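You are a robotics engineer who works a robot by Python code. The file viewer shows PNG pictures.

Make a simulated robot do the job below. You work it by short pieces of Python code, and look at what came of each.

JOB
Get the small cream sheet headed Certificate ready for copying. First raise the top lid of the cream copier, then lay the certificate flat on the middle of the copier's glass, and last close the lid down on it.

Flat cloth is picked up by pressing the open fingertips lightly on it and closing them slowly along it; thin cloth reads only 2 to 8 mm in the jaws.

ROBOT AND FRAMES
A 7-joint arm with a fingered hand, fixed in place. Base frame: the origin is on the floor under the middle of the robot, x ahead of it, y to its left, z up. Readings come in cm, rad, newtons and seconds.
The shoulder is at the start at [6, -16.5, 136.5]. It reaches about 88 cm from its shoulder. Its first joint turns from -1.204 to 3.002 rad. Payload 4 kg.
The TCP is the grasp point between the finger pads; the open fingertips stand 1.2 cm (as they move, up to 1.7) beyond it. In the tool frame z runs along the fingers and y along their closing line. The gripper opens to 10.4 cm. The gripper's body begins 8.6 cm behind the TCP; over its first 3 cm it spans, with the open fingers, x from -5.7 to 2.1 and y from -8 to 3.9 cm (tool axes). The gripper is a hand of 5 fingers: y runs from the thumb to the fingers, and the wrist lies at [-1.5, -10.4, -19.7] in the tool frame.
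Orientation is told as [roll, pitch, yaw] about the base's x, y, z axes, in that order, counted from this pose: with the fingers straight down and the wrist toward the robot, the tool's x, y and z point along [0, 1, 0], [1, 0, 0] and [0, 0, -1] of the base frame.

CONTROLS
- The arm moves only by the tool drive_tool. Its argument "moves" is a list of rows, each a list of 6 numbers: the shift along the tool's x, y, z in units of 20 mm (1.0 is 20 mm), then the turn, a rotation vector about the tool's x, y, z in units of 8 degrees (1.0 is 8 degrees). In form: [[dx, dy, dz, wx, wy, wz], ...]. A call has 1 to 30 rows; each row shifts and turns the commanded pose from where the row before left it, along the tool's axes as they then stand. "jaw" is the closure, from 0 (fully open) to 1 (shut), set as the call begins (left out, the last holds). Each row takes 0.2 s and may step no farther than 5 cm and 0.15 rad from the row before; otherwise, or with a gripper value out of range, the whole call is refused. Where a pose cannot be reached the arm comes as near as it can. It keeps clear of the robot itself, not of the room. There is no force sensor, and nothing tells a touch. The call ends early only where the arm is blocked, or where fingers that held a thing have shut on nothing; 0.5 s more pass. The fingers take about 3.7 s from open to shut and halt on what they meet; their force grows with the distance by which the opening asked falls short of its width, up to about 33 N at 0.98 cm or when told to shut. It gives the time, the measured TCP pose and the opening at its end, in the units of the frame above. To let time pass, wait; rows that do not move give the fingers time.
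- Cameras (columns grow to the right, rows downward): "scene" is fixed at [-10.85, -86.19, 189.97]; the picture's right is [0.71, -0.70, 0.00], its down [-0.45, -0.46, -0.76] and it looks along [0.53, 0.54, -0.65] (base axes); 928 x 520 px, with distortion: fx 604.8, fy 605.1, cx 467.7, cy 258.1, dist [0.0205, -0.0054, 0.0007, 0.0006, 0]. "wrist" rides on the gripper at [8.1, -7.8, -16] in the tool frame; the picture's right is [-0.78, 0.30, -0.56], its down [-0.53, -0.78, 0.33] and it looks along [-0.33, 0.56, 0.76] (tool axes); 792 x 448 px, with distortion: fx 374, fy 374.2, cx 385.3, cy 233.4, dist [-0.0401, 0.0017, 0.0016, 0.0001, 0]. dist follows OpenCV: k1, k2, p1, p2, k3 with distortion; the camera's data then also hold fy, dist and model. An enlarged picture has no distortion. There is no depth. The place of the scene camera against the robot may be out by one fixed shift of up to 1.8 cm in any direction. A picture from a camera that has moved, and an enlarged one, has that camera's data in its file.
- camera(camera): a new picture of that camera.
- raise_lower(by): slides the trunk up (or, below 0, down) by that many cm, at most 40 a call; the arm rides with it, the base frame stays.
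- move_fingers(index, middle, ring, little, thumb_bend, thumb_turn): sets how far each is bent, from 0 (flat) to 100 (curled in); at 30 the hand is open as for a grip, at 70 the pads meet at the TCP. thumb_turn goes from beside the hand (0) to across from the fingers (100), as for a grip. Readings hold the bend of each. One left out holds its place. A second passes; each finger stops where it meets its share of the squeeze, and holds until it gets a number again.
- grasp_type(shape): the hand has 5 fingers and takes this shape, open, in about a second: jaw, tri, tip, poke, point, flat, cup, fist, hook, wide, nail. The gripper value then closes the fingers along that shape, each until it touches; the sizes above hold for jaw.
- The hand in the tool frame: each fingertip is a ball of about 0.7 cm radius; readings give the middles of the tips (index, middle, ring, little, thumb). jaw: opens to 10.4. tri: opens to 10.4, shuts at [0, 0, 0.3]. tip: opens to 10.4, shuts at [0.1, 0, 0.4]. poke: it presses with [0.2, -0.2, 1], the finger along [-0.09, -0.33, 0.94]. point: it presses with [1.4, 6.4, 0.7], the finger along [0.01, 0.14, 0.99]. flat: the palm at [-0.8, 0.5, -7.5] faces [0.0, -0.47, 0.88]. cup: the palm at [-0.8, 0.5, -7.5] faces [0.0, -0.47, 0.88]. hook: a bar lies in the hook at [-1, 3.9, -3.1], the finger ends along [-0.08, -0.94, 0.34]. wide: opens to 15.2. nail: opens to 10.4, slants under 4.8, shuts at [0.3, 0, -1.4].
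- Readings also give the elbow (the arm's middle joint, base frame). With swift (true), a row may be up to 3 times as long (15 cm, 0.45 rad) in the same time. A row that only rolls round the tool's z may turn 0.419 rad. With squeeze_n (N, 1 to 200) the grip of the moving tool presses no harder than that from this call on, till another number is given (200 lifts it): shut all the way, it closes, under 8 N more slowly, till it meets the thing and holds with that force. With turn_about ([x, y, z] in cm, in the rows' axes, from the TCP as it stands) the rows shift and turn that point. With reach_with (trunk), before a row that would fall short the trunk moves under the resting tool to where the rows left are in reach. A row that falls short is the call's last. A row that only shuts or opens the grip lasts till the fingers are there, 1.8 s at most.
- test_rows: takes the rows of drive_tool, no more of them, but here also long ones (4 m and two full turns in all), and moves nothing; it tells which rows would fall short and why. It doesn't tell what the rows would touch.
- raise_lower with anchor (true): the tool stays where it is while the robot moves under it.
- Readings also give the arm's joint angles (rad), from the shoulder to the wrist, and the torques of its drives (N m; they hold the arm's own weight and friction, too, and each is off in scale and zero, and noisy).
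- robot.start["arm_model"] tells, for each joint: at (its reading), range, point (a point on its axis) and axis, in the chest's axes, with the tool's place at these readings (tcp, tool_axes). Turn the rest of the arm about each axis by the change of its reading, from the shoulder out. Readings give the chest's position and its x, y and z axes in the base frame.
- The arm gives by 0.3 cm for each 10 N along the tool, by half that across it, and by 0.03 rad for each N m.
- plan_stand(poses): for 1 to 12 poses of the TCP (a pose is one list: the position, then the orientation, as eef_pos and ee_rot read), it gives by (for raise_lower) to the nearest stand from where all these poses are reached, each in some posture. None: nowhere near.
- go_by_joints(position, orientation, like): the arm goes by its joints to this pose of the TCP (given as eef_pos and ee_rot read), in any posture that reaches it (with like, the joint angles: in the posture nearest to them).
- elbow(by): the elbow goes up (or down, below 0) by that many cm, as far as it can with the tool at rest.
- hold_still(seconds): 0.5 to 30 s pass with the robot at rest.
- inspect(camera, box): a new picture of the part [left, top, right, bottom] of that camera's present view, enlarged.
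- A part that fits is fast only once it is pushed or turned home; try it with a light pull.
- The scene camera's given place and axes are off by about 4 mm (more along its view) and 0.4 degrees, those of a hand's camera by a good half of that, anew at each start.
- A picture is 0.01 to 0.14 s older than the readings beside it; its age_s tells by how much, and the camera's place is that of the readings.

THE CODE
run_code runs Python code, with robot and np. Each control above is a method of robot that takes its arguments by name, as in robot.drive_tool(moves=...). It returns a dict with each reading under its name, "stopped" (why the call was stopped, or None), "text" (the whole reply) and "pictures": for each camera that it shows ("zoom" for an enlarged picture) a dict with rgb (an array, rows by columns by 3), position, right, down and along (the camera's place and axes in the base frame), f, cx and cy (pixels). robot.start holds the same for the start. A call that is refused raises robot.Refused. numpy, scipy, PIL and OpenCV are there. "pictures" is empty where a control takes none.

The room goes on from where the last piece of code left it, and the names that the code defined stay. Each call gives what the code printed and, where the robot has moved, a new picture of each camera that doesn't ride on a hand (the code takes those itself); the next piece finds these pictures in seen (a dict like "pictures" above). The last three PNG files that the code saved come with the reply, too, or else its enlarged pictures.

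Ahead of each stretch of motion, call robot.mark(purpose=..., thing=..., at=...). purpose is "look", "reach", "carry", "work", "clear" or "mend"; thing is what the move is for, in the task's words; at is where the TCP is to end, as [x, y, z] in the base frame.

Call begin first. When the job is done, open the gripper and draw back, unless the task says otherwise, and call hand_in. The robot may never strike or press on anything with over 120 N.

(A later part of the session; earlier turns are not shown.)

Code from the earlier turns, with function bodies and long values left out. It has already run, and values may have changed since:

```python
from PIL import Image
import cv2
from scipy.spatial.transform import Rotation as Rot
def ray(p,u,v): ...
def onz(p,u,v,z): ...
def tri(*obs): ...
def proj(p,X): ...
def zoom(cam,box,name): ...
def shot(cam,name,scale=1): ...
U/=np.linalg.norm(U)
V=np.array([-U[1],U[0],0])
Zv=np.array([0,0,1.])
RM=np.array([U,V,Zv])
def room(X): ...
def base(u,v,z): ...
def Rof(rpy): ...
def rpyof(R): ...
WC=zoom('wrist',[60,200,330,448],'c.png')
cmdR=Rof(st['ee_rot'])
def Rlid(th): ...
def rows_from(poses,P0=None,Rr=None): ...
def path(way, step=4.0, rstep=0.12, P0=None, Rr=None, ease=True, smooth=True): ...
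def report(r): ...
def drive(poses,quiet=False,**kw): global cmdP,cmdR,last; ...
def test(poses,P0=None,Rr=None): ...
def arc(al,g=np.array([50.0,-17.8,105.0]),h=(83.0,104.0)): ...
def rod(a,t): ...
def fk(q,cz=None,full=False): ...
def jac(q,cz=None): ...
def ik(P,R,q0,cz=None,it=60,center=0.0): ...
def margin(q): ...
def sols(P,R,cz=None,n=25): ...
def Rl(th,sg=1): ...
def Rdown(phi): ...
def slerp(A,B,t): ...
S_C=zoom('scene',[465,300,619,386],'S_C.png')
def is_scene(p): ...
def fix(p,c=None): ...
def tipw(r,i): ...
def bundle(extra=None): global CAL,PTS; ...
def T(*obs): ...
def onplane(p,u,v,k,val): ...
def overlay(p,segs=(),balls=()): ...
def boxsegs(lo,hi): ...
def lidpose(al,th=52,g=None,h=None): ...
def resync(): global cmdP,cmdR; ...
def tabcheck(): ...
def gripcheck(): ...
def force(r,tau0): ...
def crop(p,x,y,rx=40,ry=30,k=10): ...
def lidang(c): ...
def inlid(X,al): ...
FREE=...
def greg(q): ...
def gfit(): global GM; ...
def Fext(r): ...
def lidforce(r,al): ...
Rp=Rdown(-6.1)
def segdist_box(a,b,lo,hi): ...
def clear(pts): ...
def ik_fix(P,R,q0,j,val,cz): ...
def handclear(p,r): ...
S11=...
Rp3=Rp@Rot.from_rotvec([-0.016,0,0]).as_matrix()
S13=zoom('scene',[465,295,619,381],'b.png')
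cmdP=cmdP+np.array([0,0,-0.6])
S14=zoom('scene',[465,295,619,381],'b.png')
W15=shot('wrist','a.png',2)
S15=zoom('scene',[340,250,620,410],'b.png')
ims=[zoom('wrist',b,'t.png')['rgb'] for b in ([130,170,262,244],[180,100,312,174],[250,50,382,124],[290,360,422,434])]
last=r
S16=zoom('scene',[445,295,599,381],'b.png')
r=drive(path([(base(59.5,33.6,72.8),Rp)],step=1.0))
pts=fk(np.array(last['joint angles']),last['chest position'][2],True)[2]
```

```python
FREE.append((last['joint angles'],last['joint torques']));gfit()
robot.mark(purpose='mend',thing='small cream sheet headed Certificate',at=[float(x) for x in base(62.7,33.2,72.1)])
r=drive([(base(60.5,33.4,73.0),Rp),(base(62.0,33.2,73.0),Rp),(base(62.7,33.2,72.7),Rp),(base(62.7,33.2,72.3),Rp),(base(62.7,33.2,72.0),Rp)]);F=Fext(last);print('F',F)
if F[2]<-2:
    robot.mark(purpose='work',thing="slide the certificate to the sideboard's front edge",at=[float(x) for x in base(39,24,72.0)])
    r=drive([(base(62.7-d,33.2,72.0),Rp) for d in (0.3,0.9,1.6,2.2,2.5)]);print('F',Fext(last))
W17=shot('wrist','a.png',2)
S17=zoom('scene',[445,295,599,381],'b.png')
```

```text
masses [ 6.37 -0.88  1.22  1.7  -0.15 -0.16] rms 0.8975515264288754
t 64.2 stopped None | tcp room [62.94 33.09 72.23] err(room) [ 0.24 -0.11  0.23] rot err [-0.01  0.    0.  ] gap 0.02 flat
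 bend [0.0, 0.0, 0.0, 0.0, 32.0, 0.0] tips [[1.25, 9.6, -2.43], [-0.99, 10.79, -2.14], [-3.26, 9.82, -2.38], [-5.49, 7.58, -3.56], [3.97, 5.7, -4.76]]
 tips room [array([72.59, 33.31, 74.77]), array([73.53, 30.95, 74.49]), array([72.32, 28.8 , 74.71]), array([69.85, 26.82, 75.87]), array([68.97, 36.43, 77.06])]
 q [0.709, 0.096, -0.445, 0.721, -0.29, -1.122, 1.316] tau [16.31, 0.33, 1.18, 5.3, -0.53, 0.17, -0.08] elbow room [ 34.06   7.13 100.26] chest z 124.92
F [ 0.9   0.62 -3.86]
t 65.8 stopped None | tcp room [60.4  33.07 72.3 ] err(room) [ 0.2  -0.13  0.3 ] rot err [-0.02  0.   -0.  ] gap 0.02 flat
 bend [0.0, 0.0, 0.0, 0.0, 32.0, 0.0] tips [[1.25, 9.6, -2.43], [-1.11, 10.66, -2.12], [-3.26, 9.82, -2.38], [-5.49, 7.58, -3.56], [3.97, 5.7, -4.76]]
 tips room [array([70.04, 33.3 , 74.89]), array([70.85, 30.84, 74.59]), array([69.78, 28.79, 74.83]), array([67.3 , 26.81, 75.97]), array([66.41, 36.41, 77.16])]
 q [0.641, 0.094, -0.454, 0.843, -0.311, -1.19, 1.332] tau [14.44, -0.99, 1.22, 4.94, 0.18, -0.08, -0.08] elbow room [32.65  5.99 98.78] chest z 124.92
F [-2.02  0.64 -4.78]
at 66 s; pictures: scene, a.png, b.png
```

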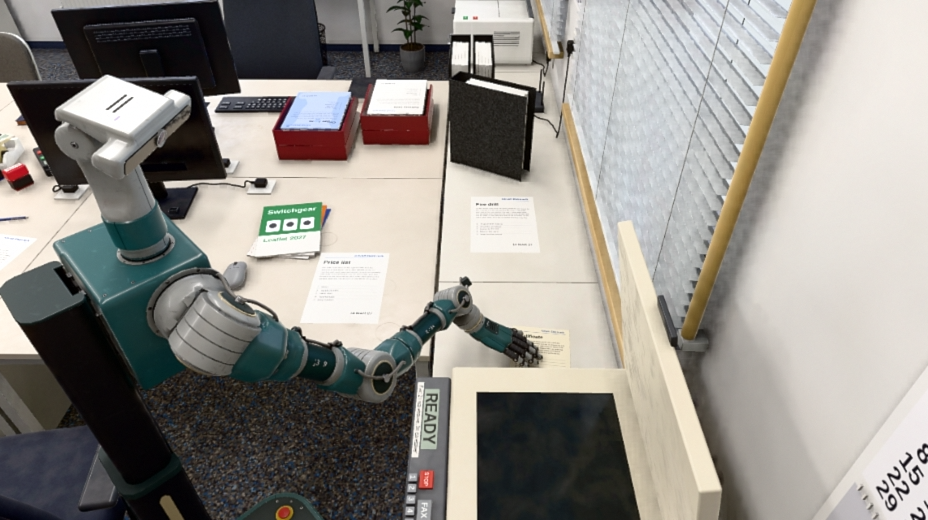

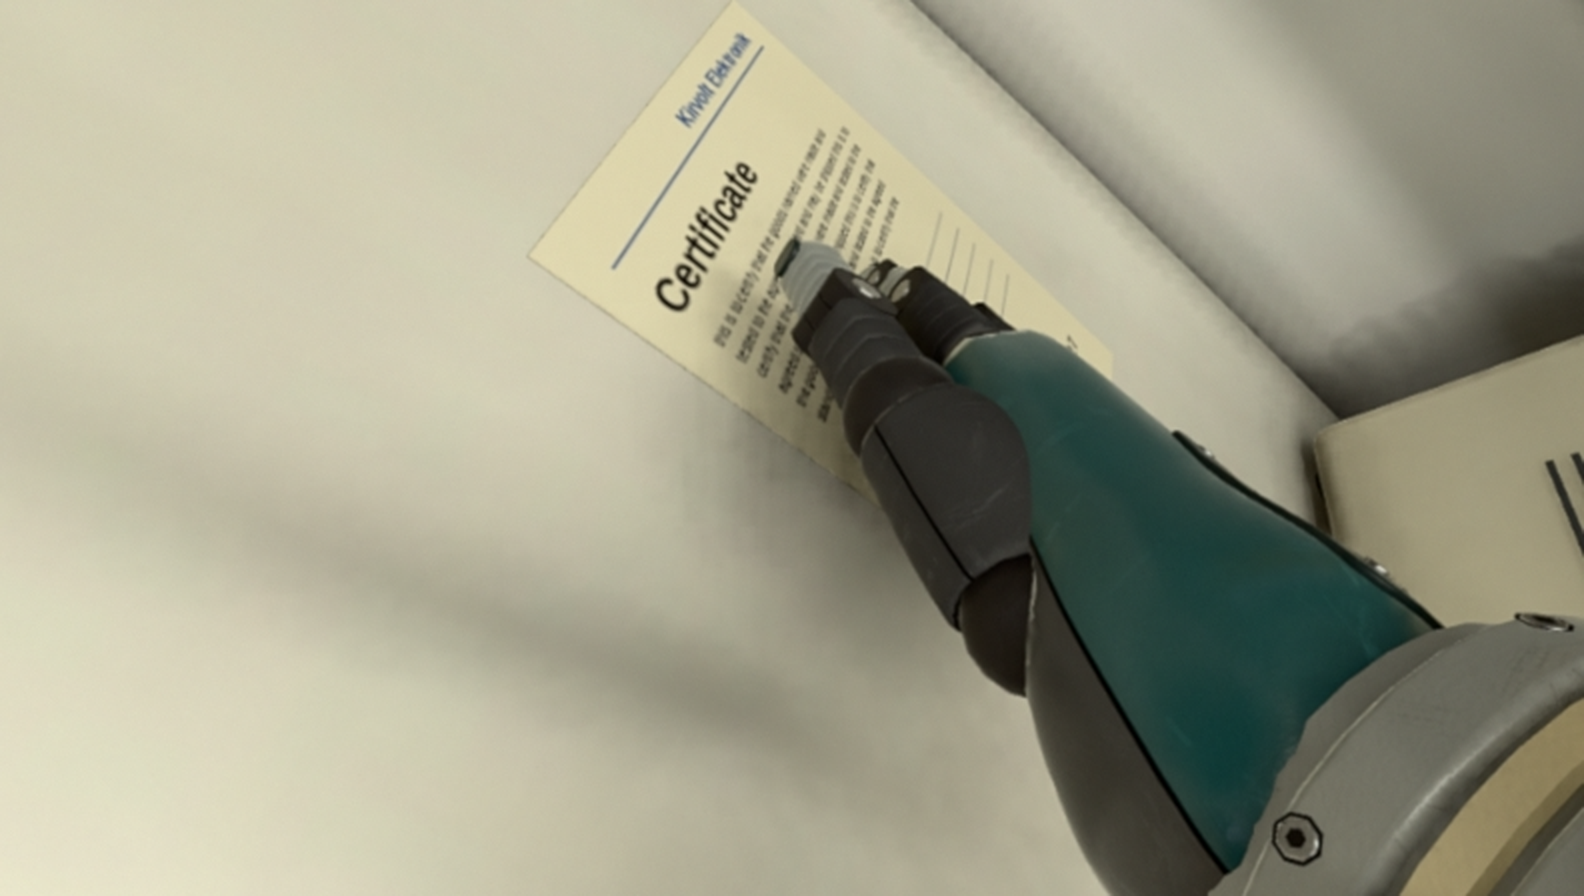

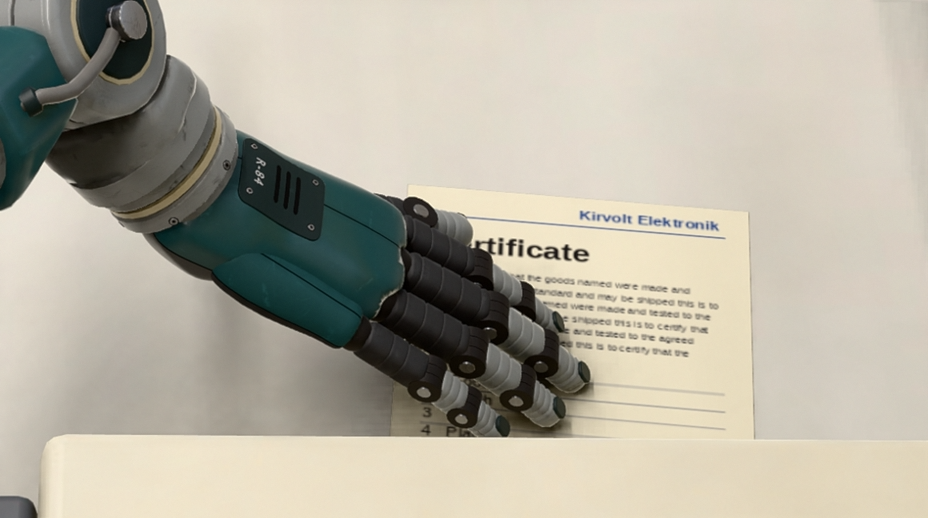

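```python
def ortho(p,z,u0,u1,v0,v1,k=20):
    f=fix(p);uu,vv=np.meshgrid(np.arange(u0,u1,1/k),np.arange(v1,v0,-1/k))
    X=np.stack([uu,vv,np.full_like(uu,z)],-1)@RM-f['position']
    c=np.stack([X@f['right'],X@f['down'],X@f['along']],-1)
    if p.get('dist') is not None:
        K=np.array([[p['f'],0,p['cx']],[0,p['fy'],p['cy']],[0,0,1]]);m=cv2.projectPoints(c.reshape(-1,3),np.zeros(3),np.zeros(3),K,np.array(p['dist']))[0].reshape(*uu.shape,2)
    else: m=np.stack([p['cx']+p['f']*c[...,0]/c[...,2],p['cy']+p['f']*c[...,1]/c[...,2]],-1)
    return cv2.remap(p['rgb'],m[...,0].astype('f4'),m[...,1].astype('f4'),cv2.INTER_LINEAR)
ref=cv2.cvtColor(ortho(S_C,74.15,77,81,37.5,41.5,40),cv2.COLOR_RGB2GRAY).astype('f4')
for nm,p in [('S13',S13),('S14',S14),('S15',S15),('S16',S16),('S17',S17)]:
    g=cv2.cvtColor(ortho(p,74.15,77,81,37.5,41.5,40),cv2.COLOR_RGB2GRAY).astype('f4')
    try:
        cc,M=cv2.findTransformECC(ref,g,np.eye(2,3,dtype='f4'),cv2.MOTION_TRANSLATION);print(nm,round(cc,2),np.round(M[:,2]/4,2),'mm')
    except Exception as e: print(nm,'x')
A=zoom('wrist',[240,100,372,174],'a.png')
```

```text
S13 0.45 [3.16 0.35] mm
S14 0.61 [ 3.52 -0.4 ] mm
S15 0.95 [ 0.81 -0.66] mm
S16 0.99 [ 0.76 -0.38] mm
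S17 0.99 [ 0.7 -0.4] mm
at 66 s; pictures: a.png
```

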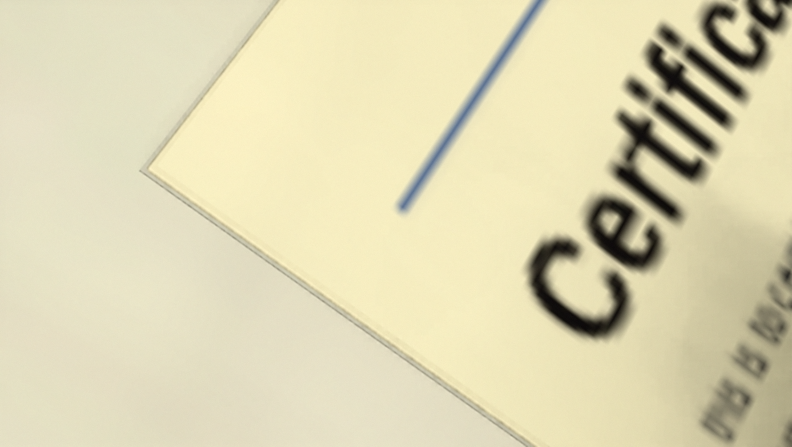

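```python
robot.mark(purpose='mend',thing='far edge of the certificate',at=[float(x) for x in base(71.4,31.85,73.2)])
pp=path([(base(61.0,33.1,73.6),Rp),(base(66,32.5,76.8),Rp),(base(71.4,31.85,78.1),Rp)],step=2.5)
t=test(pp)
if 'every row is in reach' in t:
    r=drive(pp,squeeze_n=7)
    pts=fk(np.array(last['joint angles']),last['chest position'][2]-5,True)[2];print('clear',clear(pts))
    if clear(pts)>8.3:
        r=robot.raise_lower(by=-5);last=r;cmdP=cmdP+np.array([0,0,-5.]);report(r);Rb=dict(last)
        r=robot.move_fingers(index=16,ring=16);last=r;report(r);print('F',force(last,np.array(Rb['joint torques'])))
        W18=shot('wrist','a.png',2)
        S18=zoom('scene',[465,295,619,381],'b.png')
```

```text
every row is in reach
fingertips at the last pose, as now bent (base frame): [[80.2, -34.0, 80.8], [79.1, -36.4, 80.4], [76.8, -37.1, 80.7], [73.7, -36.8, 81.9], [79.9, -29.3, 83.0]]
t 68.4 stopped None | tcp room [71.39 31.7  78.25] err(room) [-0.01 -0.15  0.15] rot err [-0. -0.  0.] gap 0.02 flat
 bend [0.0, 0.0, 0.0, 0.0, 32.0, 0.0] tips [[1.25, 9.6, -2.43], [-1.14, 10.57, -1.89], [-3.26, 9.82, -2.38], [-5.49, 7.58, -3.56], [3.97, 5.7, -4.76]]
 tips room [array([81.07, 31.92, 80.7 ]), array([81.78, 29.44, 80.16]), array([80.81, 27.41, 80.65]), array([78.34, 25.43, 81.83]), array([77.48, 35.04, 83.02])]
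 q [0.916, 0.148, -0.375, 0.51, -0.206, -1.045, 1.148] tau [20.58, 2.07, 1.23, 6.23, -0.69, 0.44, -0.1] elbow room [ 38.9    8.85 105.61] chest z 124.86
clear 8.4
t 69.7 stopped None | tcp room [71.41 31.58 73.29] err(room) [ 0.01 -0.27  0.19] rot err [0. 0. 0.] gap 0.02 flat
 bend [0.0, 0.0, 0.0, 0.0, 32.0, 0.0] tips [[1.25, 9.6, -2.43], [-1.14, 10.57, -1.89], [-3.26, 9.82, -2.38], [-5.49, 7.58, -3.56], [3.97, 5.7, -4.76]]
 tips room [array([81.09, 31.8 , 75.72]), array([81.8 , 29.32, 75.18]), array([80.82, 27.29, 75.67]), array([78.36, 25.32, 76.85]), array([77.5 , 34.92, 78.05])]
 q [0.918, 0.155, -0.405, 0.51, -0.182, -1.047, 1.157] tau [20.94, 1.63, 0.92, 6.03, -0.78, 0.43, -0.07] elbow room [ 38.96   8.48 101.  ] chest z 119.95
t 71.0 stopped None | tcp room [71.41 31.6  73.19] err(room) [ 0.01 -0.25  0.09] rot err [-0.01  0.    0.  ] gap 3.95 fingers
 bend [11.0, 0.0, 12.0, 0.0, 32.0, 2.0] tips [[0.85, 8.46, -1.2], [-1.14, 10.57, -1.89], [-3.03, 8.44, -1.04], [-5.49, 7.58, -3.56], [3.97, 5.7, -4.76]]
 tips room [array([79.91, 31.54, 74.46]), array([81.78, 29.33, 75.16]), array([79.47, 27.68, 74.29]), array([78.33, 25.33, 76.8 ]), array([77.47, 34.93, 78.  ])]
 q [0.92, 0.155, -0.407, 0.506, -0.183, -1.044, 1.161] tau [18.73, 1.71, 0.9, 5.96, -0.42, 0.17, -0.06] elbow room [ 38.96   8.48 101.  ] chest z 119.95
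F [-1.36 -0.16 -1.5 ]
at 71 s; pictures: scene, a.png, b.png
```

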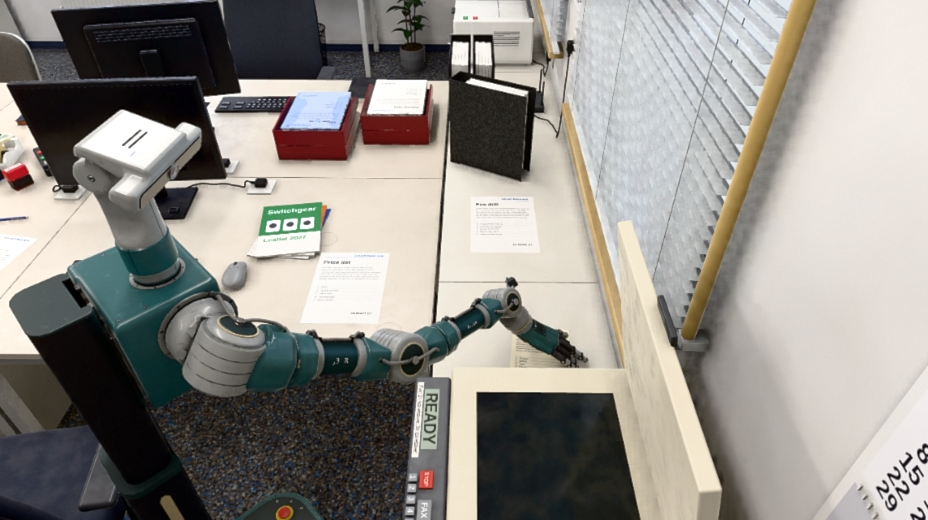

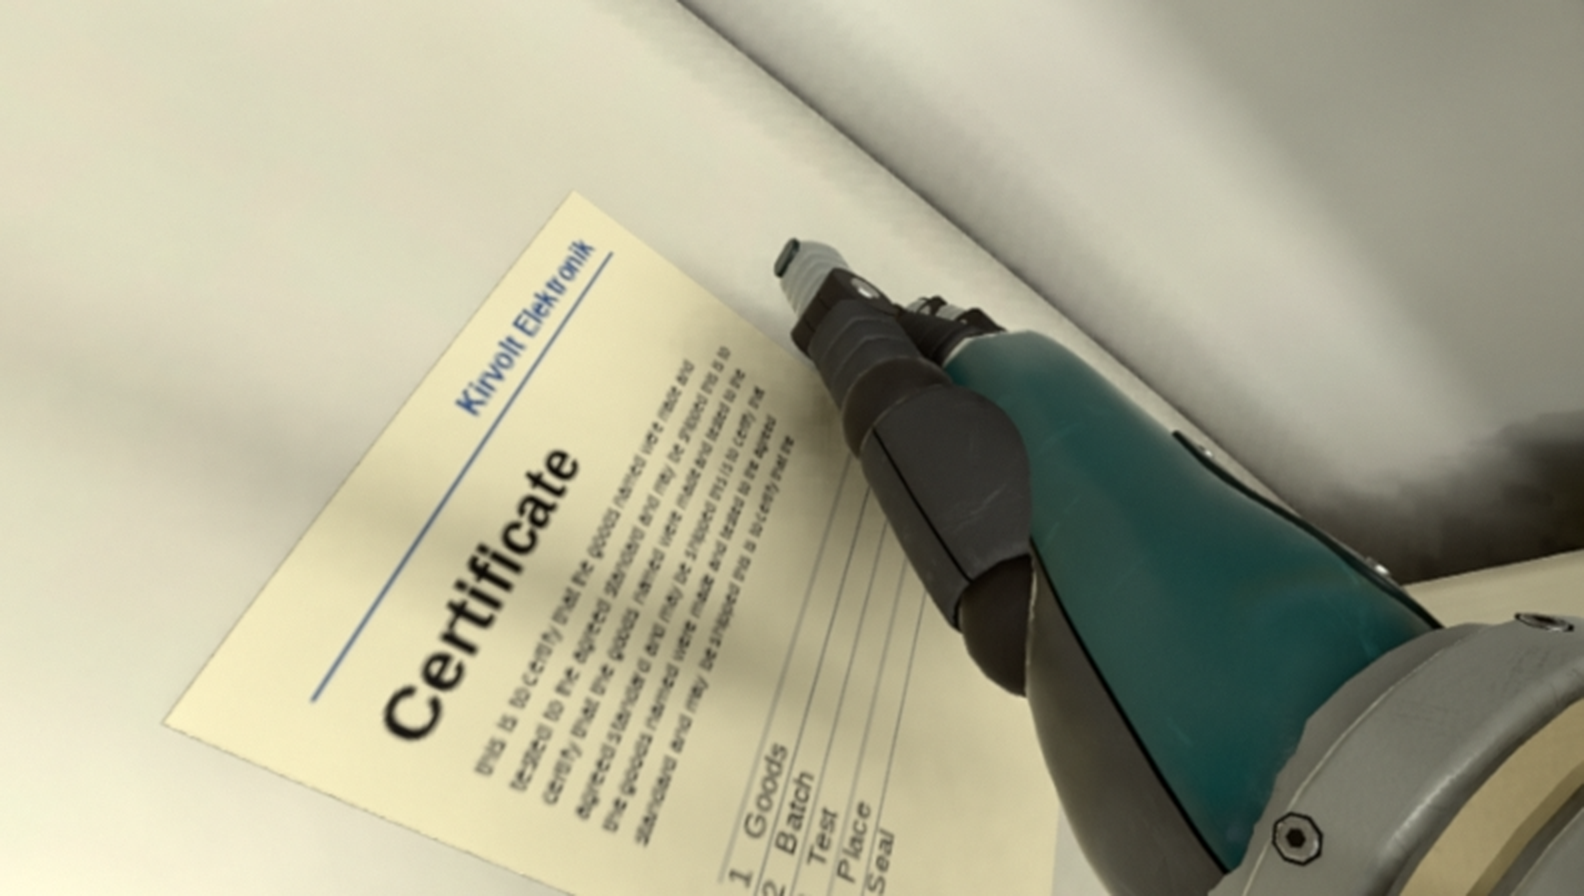

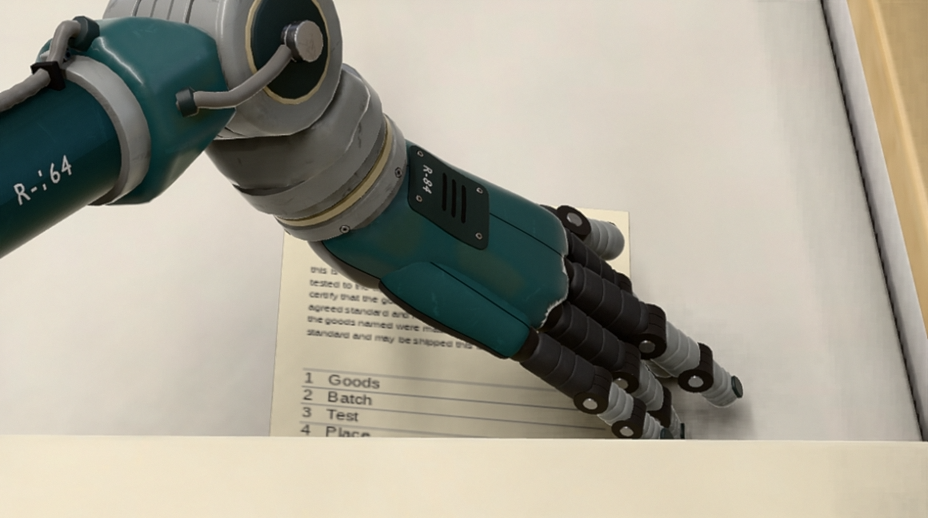

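```python
FREE.append((Rb['joint angles'],Rb['joint torques']));gfit()
robot.mark(purpose='work',thing="slide the certificate to the sideboard's front edge",at=[float(x) for x in base(46,24,72.9)])
P0=room(cmdP)
r=drive([(base(P0[0]-d,P0[1]+0.106*d,P0[2]-0.2),Rp) for d in (0.3,0.8,1.4,2.1,2.8,3.3,3.5)]);print('F',Fext(last))
pts=fk(np.array(last['joint angles']),last['chest position'][2],True)[2];print('clear',clear(pts))
W19=shot('wrist','a.png',2)
S19=zoom('scene',[465,295,619,381],'b.png')
```

```text
masses [ 6.63 -1.06  1.28  1.71 -0.13 -0.16] rms 0.9010909175744967
t 72.8 stopped None | tcp room [68.03 32.09 73.35] err(room) [ 0.13 -0.13  0.45] rot err [-0.01  0.    0.  ] gap 3.93 fingers
 bend [13.0, 0.0, 13.0, 0.0, 33.0, 5.0] tips [[0.9, 8.34, -1.04], [-1.14, 10.57, -1.89], [-3.08, 8.39, -1.16], [-5.49, 7.58, -3.56], [3.97, 5.7, -4.76]]
 tips room [array([76.4 , 32.1 , 74.52]), array([78.39, 29.83, 75.4 ]), array([76.03, 28.14, 74.63]), array([74.93, 25.83, 77.01]), array([74.05, 35.43, 78.2 ])]
 q [0.794, 0.164, -0.414, 0.756, -0.208, -1.176, 1.189] tau [15.98, -0.01, 1.47, 4.41, 0.22, -0.06, -0.12] elbow room [37.19  6.8  97.93] chest z 119.96
F [-1.86  0.86 -5.74]
clear 8.1
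at 73 s; pictures: scene, a.png, b.png
```

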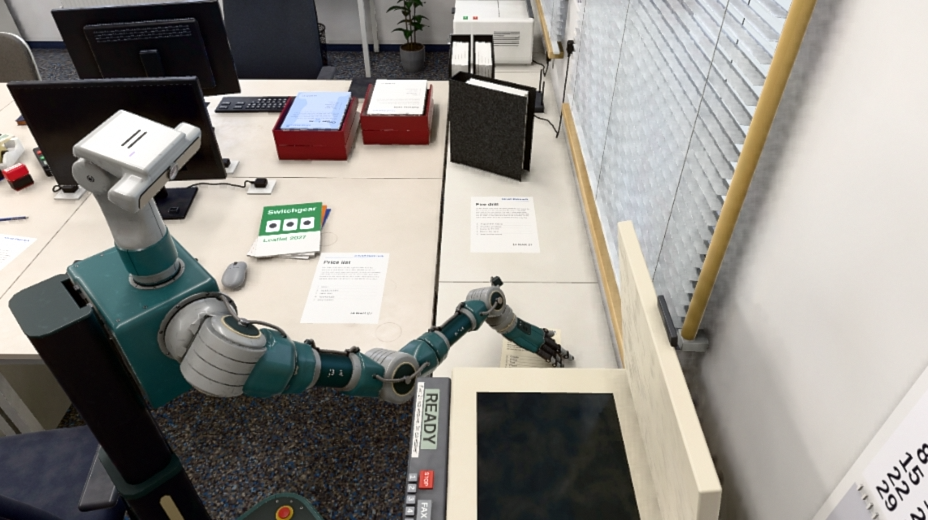

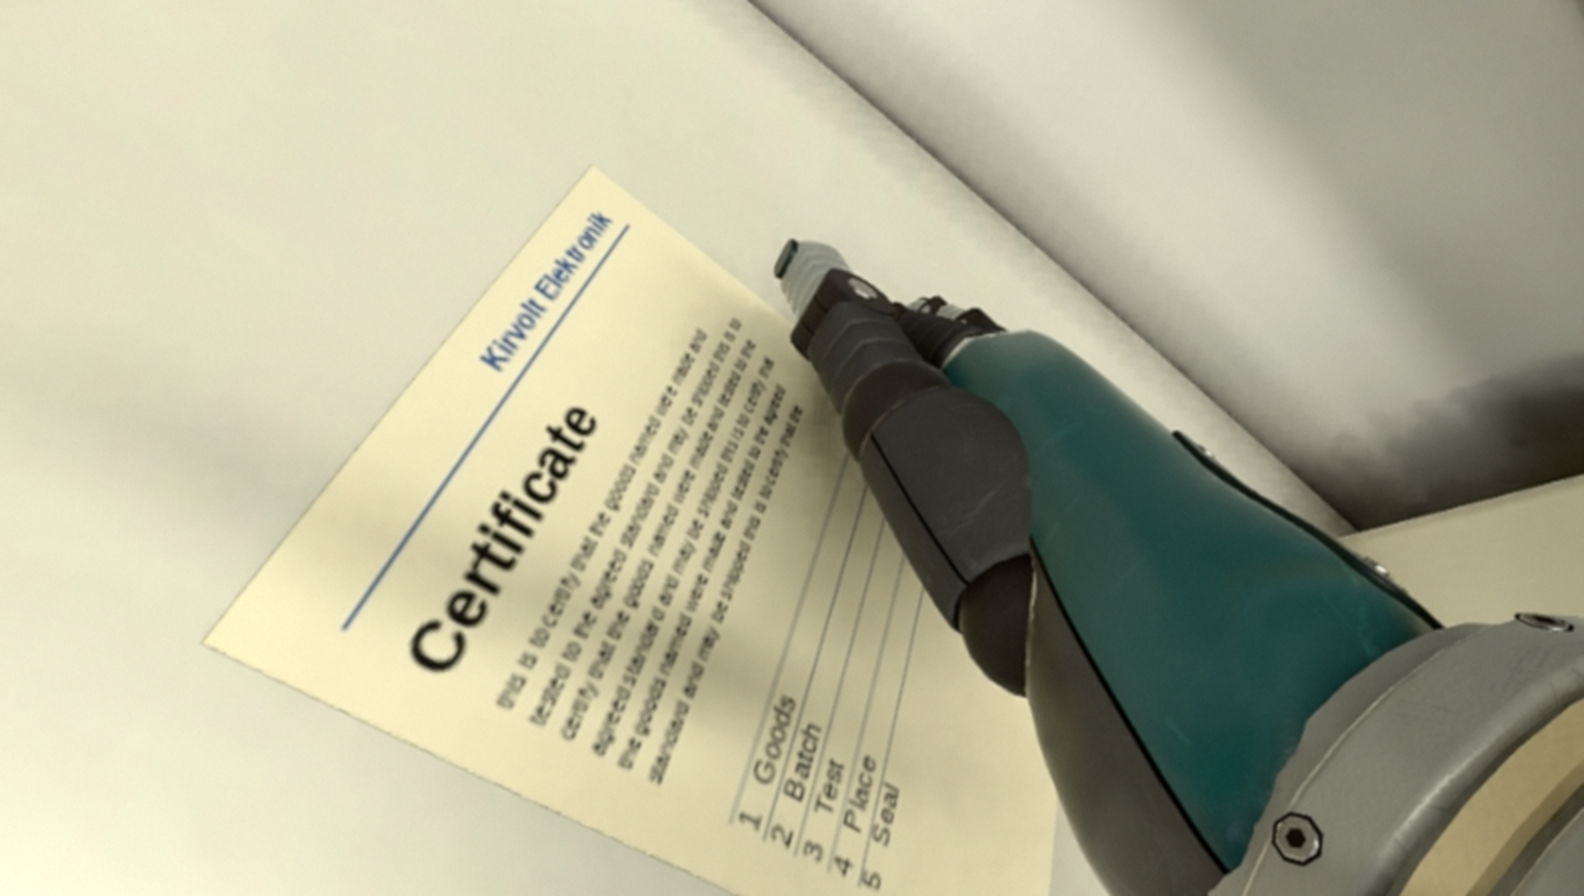

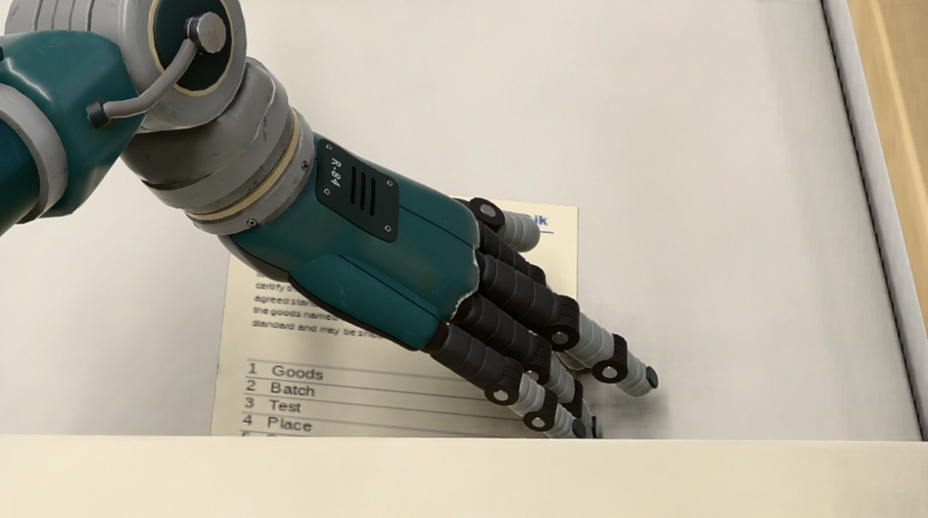

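```python
def sheet_from(p,tl,tr,z=74.1):
    a=onplane(p,*tl,2,z);b=onplane(p,*tr,2,z);e=(b-a)/np.linalg.norm(b-a);n=np.array([e[1],-e[0],0]);c=(a+b)/2+n*10.5
    print('sheet centre',c,'yaw',round(np.degrees(np.arctan2(e[1],e[0])),1),'width',round(np.linalg.norm(b-a),2));return c,e
sheet_from(W19,(101.3,321),(296.5,82))
print('desk',onplane(WC,385,110,2,72.2),onplane(WC,0,189,2,72.2),onplane(S11,301,343,2,72.2))
def Rpin(th,ph,ro=0):
    a=np.radians(ph);th=np.radians(th);h=np.cos(a)*U+np.sin(a)*V
    z=np.cos(th)*h-np.sin(th)*Zv;y=np.sin(th)*h+np.cos(th)*Zv
    return np.array([np.cross(y,z),y,z]).T@Rot.from_rotvec([0,0,np.radians(ro)]).as_matrix()
qn=np.array(last['joint angles'])
for cz in (120,110):
  for th in (10,20,35):
    for ph in (0,30):
        q,e,pts=ik_fix(base(41,27,74.2),Rpin(th,ph),np.array([0.1,0.1,-0.3,1.0,-0.3,-1.6,1.2]),2,-0.4,cz)
        print(cz,th,ph,q,round(e,2),'m',round(margin(q),2),'elbow',room(pts[3]),'cam',room(base(41,27,74.2)+Rpin(th,ph)@[8.1,-7.8,-16]))
for th,zz in ((35,111),(50,106)):
    for ph in (0,30):
        print('place',th,ph)
        for q,pts in sols(base(61.5,-18,zz),Rpin(th,ph),136.5,n=14):
            if q[5]<0: print('  ',q,round(margin(q),2),'elbow',room(pts[3]),'wrist',room(pts[5]),clear(pts))
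```

```text
sheet centre [68.83 31.18 74.1 ] yaw -7.1 width 14.94
desk [43.08 33.66 72.2 ] [ 5.51 33.75 72.2 ] [43.39 33.44 72.2 ]
120 10 0 [ 0.08 -0.21 -0.4   0.8  -2.3  -1.64  2.22] 0.0 m 0.19 elbow [13.59  1.04 87.12] cam [23.89 35.1  69.3 ]
120 10 30 [-0.13  0.02 -0.4   1.13 -2.55 -1.21  2.54] 0.0 m 0.31 elbow [13.93 -9.2  86.03] cam [22.13 25.46 69.3 ]
120 20 0 [-0.02 -0.21 -0.4   1.05 -2.19 -1.45  2.09] 0.0 m 0.2 elbow [11.22 -1.38 86.83] cam [23.3  35.1  72.34]
120 20 30 [-0.21  0.04 -0.4   1.35 -2.39 -0.98  2.39] 0.0 m 0.44 elbow [ 12.42 -11.67  86.35] cam [21.62 25.16 72.34]
120 35 0 [-0.11 -0.21 -0.4   1.33 -1.94 -1.25  1.85] 0.0 m 0.19 elbow [ 8.97 -3.33 86.91] cam [23.42 35.1  76.99]
120 35 30 [-0.28  0.06 -0.4   1.6  -1.98 -0.72  2.  ] 0.0 m 0.46 elbow [ 11.36 -13.76  86.8 ] cam [21.72 25.22 76.99]
110 10 0 [-0.1  -0.2  -0.4   1.35 -2.35 -1.38  1.95] 0.0 m 0.21 elbow [ 9.61 -3.41 76.77] cam [23.89 35.1  69.3 ]
110 10 30 [-0.26  0.07 -0.4   1.6  -2.44 -0.96  2.31] 0.0 m 0.42 elbow [ 12.02 -13.42  76.66] cam [22.13 25.46 69.3 ]
110 20 0 [-0.16 -0.23 -0.4   1.5  -2.21 -1.25  1.82] 0.0 m 0.17 elbow [ 7.59 -3.89 77.16] cam [23.3  35.1  72.34]
110 20 30 [-0.31  0.07 -0.4   1.76 -2.21 -0.78  2.09] 0.0 m 0.47 elbow [ 10.86 -14.59  77.04] cam [21.62 25.16 72.34]
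110 35 0 [-0.2  -0.28 -0.4   1.69 -1.92 -1.12  1.55] 0.0 m 0.13 elbow [ 5.58 -3.68 77.76] cam [23.42 35.1  76.99]
110 35 30 [-0.33  0.06 -0.4   1.95 -1.63 -0.65  1.53] 0.0 m 0.46 elbow [ 10.22 -14.96  77.23] cam [21.72 25.22 76.99]
place 35 0
   [ 1.   -0.05  2.08  2.16  0.81 -1.51 -1.64] 0.35 elbow [ 35.81  12.17 117.17] wrist [ 39.35 -19.51 113.75] 10.5
   [-1.09  2.22 -0.63  2.16 -0.27 -1.95 -3.  ] 0.0 elbow [ 48.32 -14.64 144.14] wrist [ 39.35 -19.5  113.75] 10.5
   [ 1.14  1.9  -2.18  2.16 -0.86 -1.42  2.49] 0.36 elbow [ 32.26 -37.3  139.46] wrist [ 39.35 -19.5  113.75] 10.5
place 35 30
   [ 2.22  1.09  2.23  1.88 -0.99 -1.88 -2.98] 0.02 elbow [ 46.25 -20.93 144.22] wrist [ 43.07 -30.38 113.75] 9.7
   [ 1.96  2.48 -2.31  1.88 -2.42 -0.4  -2.78] 0.09 elbow [ 14.67 -39.73 125.31] wrist [ 43.09 -30.4  113.76] 9.8
   [-0.59  0.28  1.09  1.88  2.   -0.6  -1.27] 0.57 elbow [ 11.48 -27.41 109.15] wrist [ 43.07 -30.38 113.75] 9.7
place 50 0
   [ 1.15  0.04  2.15  2.13  0.43 -1.54 -1.76] 0.38 elbow [ 39.8   11.68 121.75] wrist [ 40.82 -19.51 114.39] 10.7
   [-1.07  2.26 -0.65  2.13 -0.29 -1.64 -2.97] 0.03 elbow [ 48.33 -13.52 144.98] wrist [ 40.82 -19.5  114.39] 10.7
   [ 1.2   1.92 -2.18  2.14 -0.66 -1.15  2.41] 0.38 elbow [ 31.61 -37.68 139.15] wrist [ 40.82 -19.5  114.39] 10.7
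place 50 30
   [ 1.96  0.93  2.31  1.88 -0.86 -1.75 -2.85] 0.15 elbow [ 48.58 -14.95 142.58] wrist [ 44.35 -29.65 114.4 ] 10.4
   [ 1.9   2.39 -2.32  1.88 -2.46 -0.19 -2.69] 0.17 elbow [ 17.09 -40.39 127.41] wrist [ 44.35 -29.66 114.4 ] 10.4
   [-0.7   0.39  1.    1.88  1.68 -0.54 -0.93] 0.45 elbow [ 12.39 -31.31 112.31] wrist [ 44.34 -29.65 114.39] 10.3
at 73 s; pictures: none, as the robot has not moved
```

```python
Moff=np.array([-1.1,8.4,0]);M0=room(cmdP+cmdR@Moff);print(M0)
def dragpose(u,v,psi,z=72.95):
    Rr=Rdown(psi);return base(u,v,z)-Rr@Moff,Rr
pp=path([dragpose(70,M0[1]+0.1,-3),dragpose(63,M0[1]-0.2,1)],step=1.3)
r=drive(pp);print('F',Fext(last))
pts=fk(np.array(last['joint angles']),last['chest position'][2],True)[2];print('clear',clear(pts))
W20=shot('wrist','a.png',2)
S20=zoom('scene',[400,290,600,402],'b.png')
```

```text
[76.14 30.23 72.9 ]
t 75.6 stopped None | tcp room [54.78 30.91 73.37] err(room) [ 0.2  -0.07  0.42] rot err [-0.02 -0.   -0.  ] gap 4.0 fingers
 bend [12.0, 0.0, 14.0, 0.0, 33.0, 5.0] tips [[0.82, 8.1, -1.02], [-1.14, 10.57, -1.89], [-3.02, 8.13, -1.04], [-5.49, 7.58, -3.56], [3.97, 5.7, -4.76]]
 tips room [array([62.85, 31.89, 74.53]), array([65.34, 29.98, 75.45]), array([62.95, 28.05, 74.56]), array([62.4 , 25.58, 77.08]), array([60.32, 35.  , 78.22])]
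 q [0.466, 0.222, -0.515, 1.382, -0.215, -1.452, 1.204] tau [10.76, 0.18, 1.65, 4.68, 0.3, -0.25, -0.13] elbow room [32.15 -0.64 90.78] chest z 120.0
F [-2.63 -0.15 -5.72]
clear 10.7
at 76 s; pictures: scene, a.png, b.png
```

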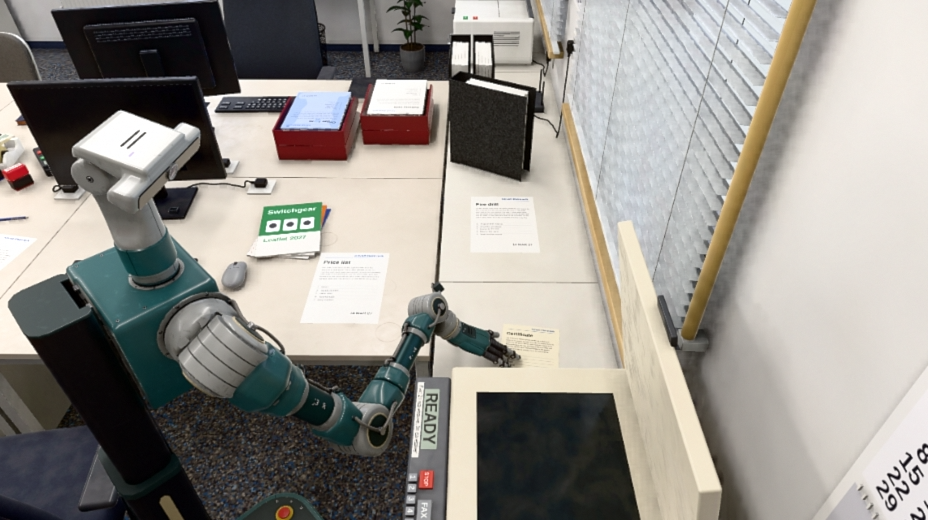

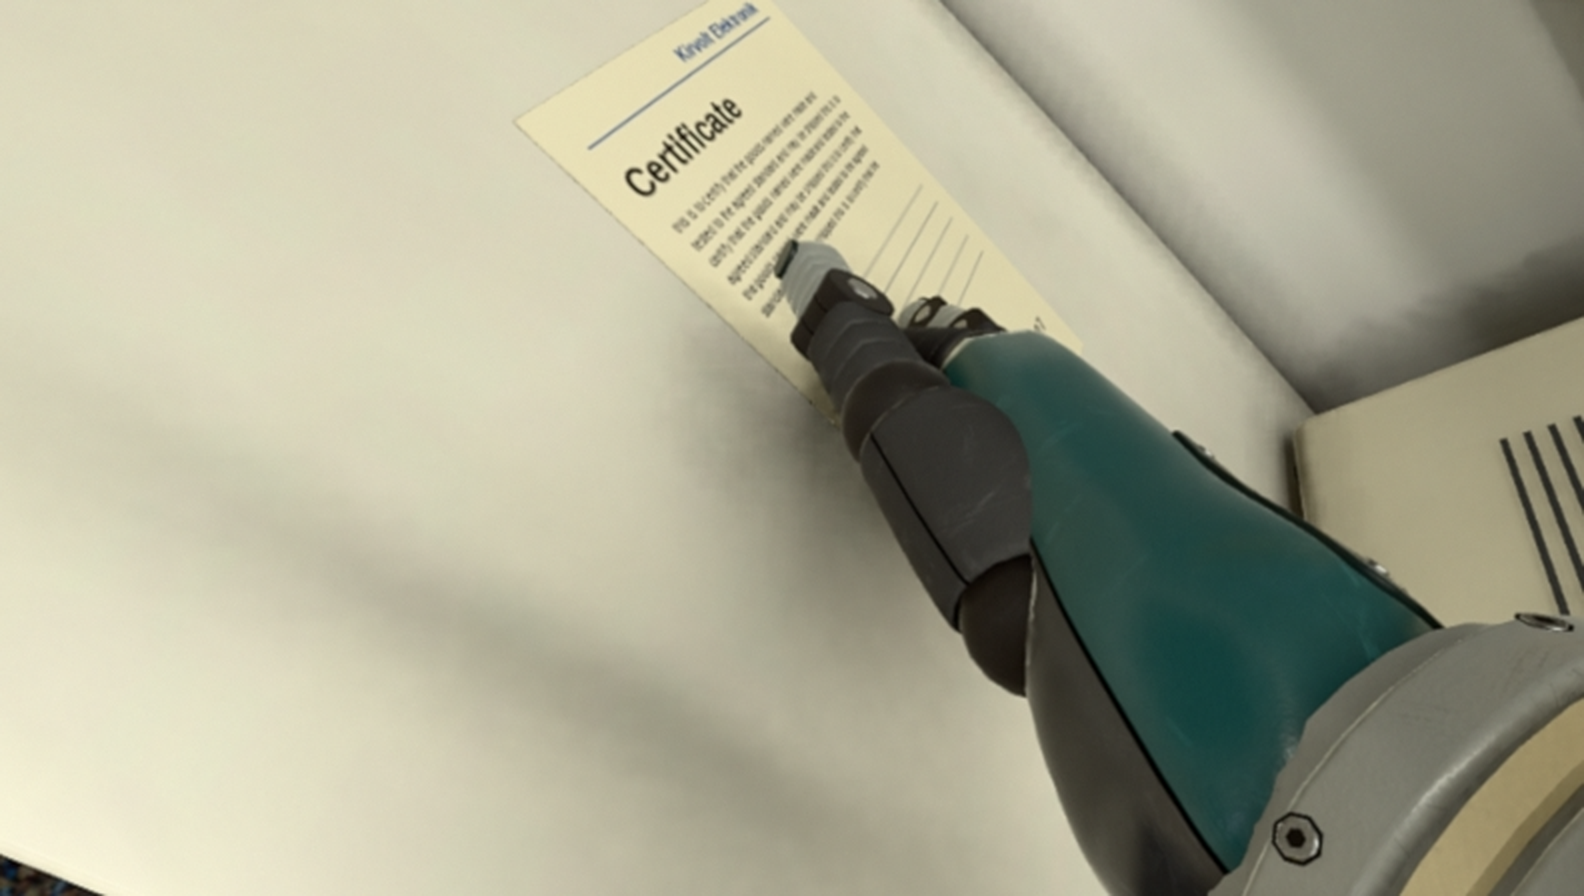

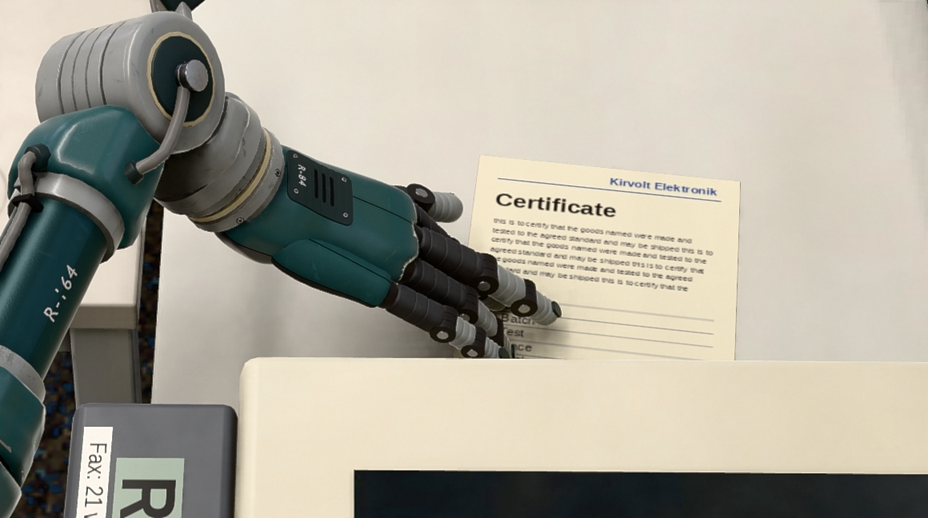

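```python
sheet_from(S20,(480.5,155.5),(740.5,182))
robot.mark(purpose='mend',thing="slide the certificate to the sideboard's front edge",at=[float(x) for x in base(46,31,72.0)])
P0=room(cmdP);Rr=cmdR.copy()
r=drive([(base(P0[0]-0.1*k,P0[1],P0[2]-d),Rr) for k,d in enumerate((0.4,0.75,1.0))]+[(base(P0[0]-0.2-0.25*k,P0[1],P0[2]-1.0),Rr) for k in range(1,6)],squeeze_n=33);print('F',Fext(last))
W21=shot('wrist','a.png',2)
S21=zoom('scene',[400,290,600,402],'b.png')
```

```text
sheet centre [68.38 31.52 74.1 ] yaw -7.9 width 14.74
t 77.6 stopped None | tcp room [53.5  30.88 72.8 ] err(room) [ 0.37 -0.11  0.85] rot err [-0.04  0.   -0.  ] gap 3.98 fingers
 bend [8.0, 0.0, 10.0, 0.0, 33.0, 4.0] tips [[0.8, 8.54, -1.38], [-1.14, 10.57, -1.89], [-2.97, 8.62, -1.28], [-5.49, 7.58, -3.56], [3.97, 5.7, -4.76]]
 tips room [array([61.96, 31.83, 74.53]), array([64.01, 29.93, 75.12]), array([62.12, 28.06, 74.43]), array([61.03, 25.52, 76.67]), array([58.93, 34.95, 77.79])]
 q [0.436, 0.211, -0.532, 1.4, -0.257, -1.449, 1.234] tau [6.28, -1.89, 0.58, 1.94, 2.14, -0.75, -0.12] elbow room [31.35 -0.72 90.36] chest z 119.83
F [ -6.13   0.71 -14.09]
at 78 s; pictures: scene, a.png, b.png
```

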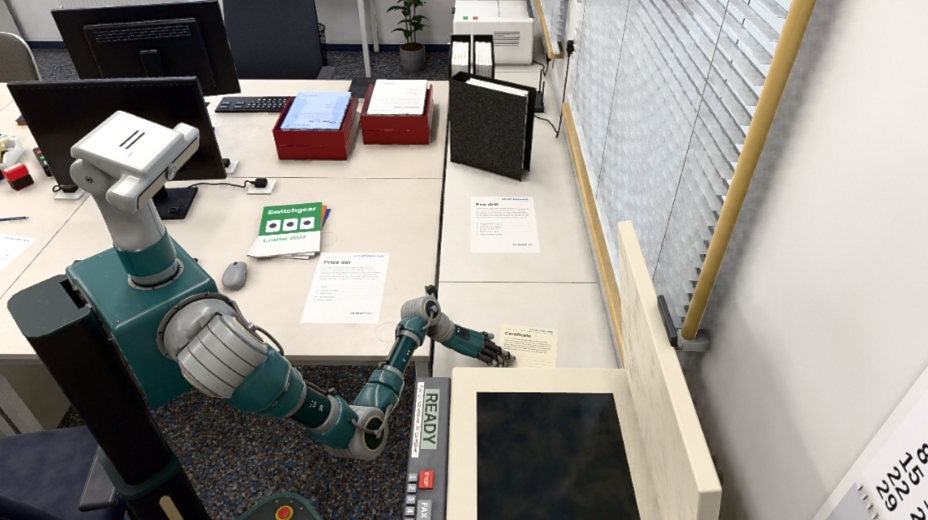

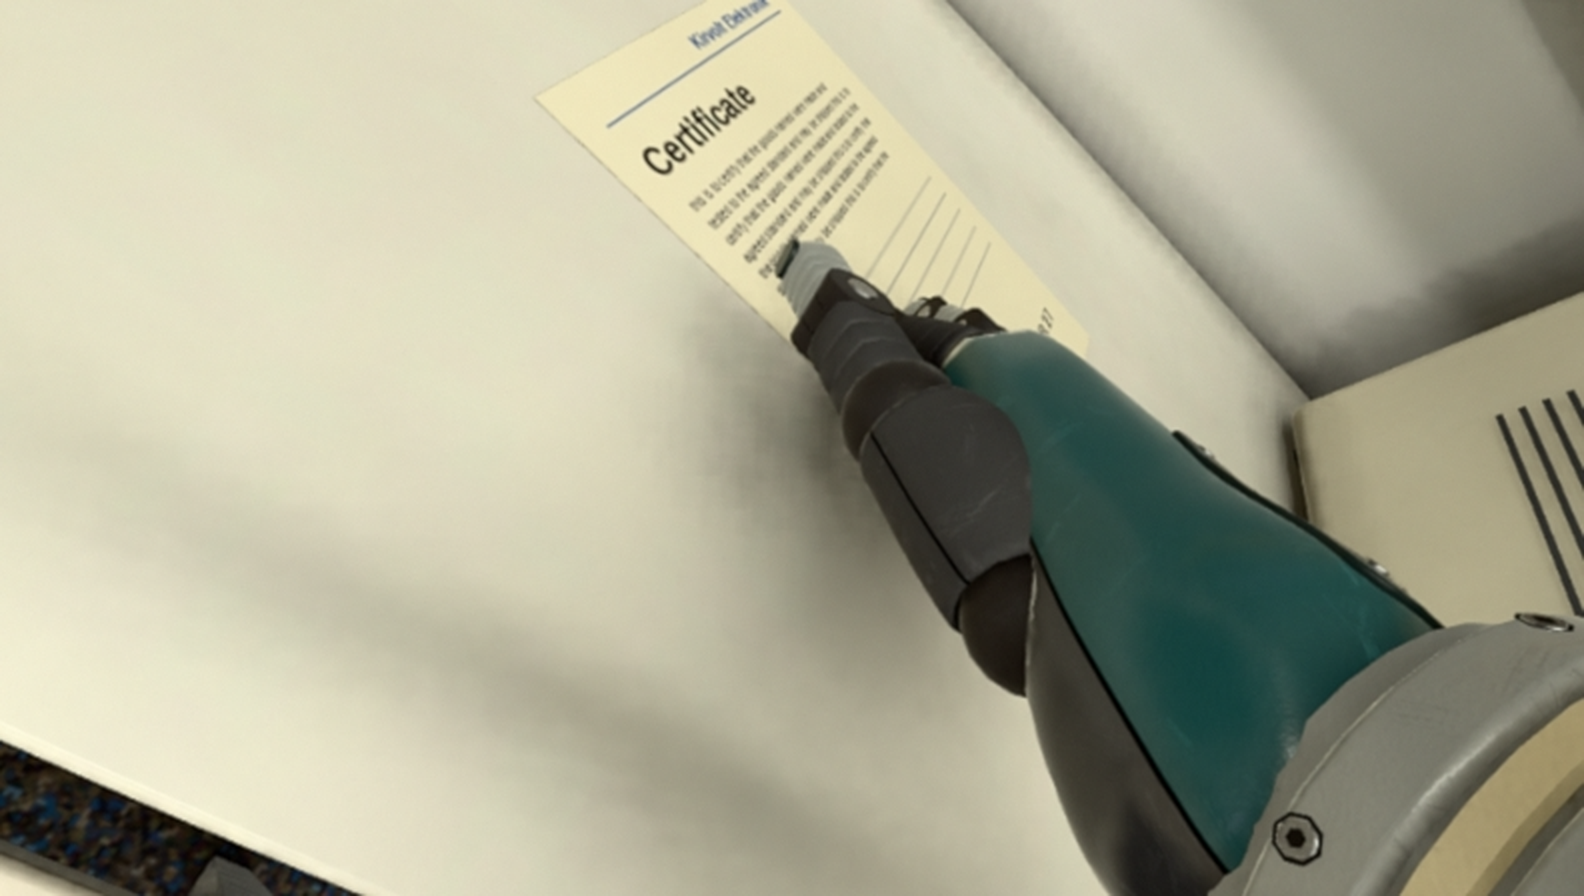

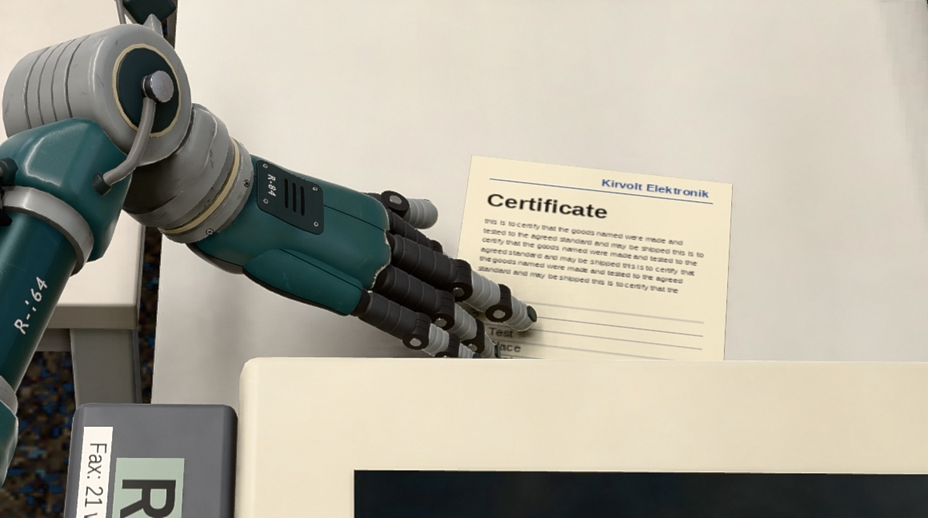

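```python
sheet_from(S21,(471.5,156),(732.5,184))
robot.mark(purpose='work',thing="slide the certificate to the sideboard's front edge",at=[float(x) for x in base(38.5,30,71.8)])
P0=room(cmdP);Rr=cmdR.copy()
r=drive([(base(P0[0]-d,P0[1],P0[2]-0.15),Rr) for d in (0.2,0.5,0.9,1.4,1.9,2.4,2.9,3.3,3.5)]);print('F',Fext(last))
W22=shot('wrist','a.png',2)
S22=zoom('scene',[400,290,600,402],'b.png')
```

```text
sheet centre [67.81 31.44 74.1 ] yaw -8.3 width 14.8
t 79.7 stopped None | tcp room [50.01 30.87 72.83] err(room) [ 0.38 -0.12  1.03] rot err [-0.04  0.   -0.  ] gap 3.97 fingers
 bend [9.0, 0.0, 10.0, 0.0, 33.0, 1.0] tips [[0.93, 8.68, -1.41], [-1.14, 10.57, -1.89], [-2.97, 8.62, -1.28], [-5.49, 7.58, -3.56], [3.97, 5.7, -4.76]]
 tips room [array([58.61, 31.95, 74.59]), array([60.51, 29.92, 75.15]), array([58.62, 28.05, 74.46]), array([57.54, 25.51, 76.7 ]), array([55.44, 34.94, 77.82])]
 q [0.414, 0.232, -0.625, 1.482, -0.246, -1.522, 1.316] tau [5.53, -1.95, 0.38, 2.68, 2.15, -0.57, -0.07] elbow room [31.1  -1.63 89.93] chest z 119.83
F [ -6.53   0.69 -13.29]
at 80 s; pictures: scene, a.png, b.png
```

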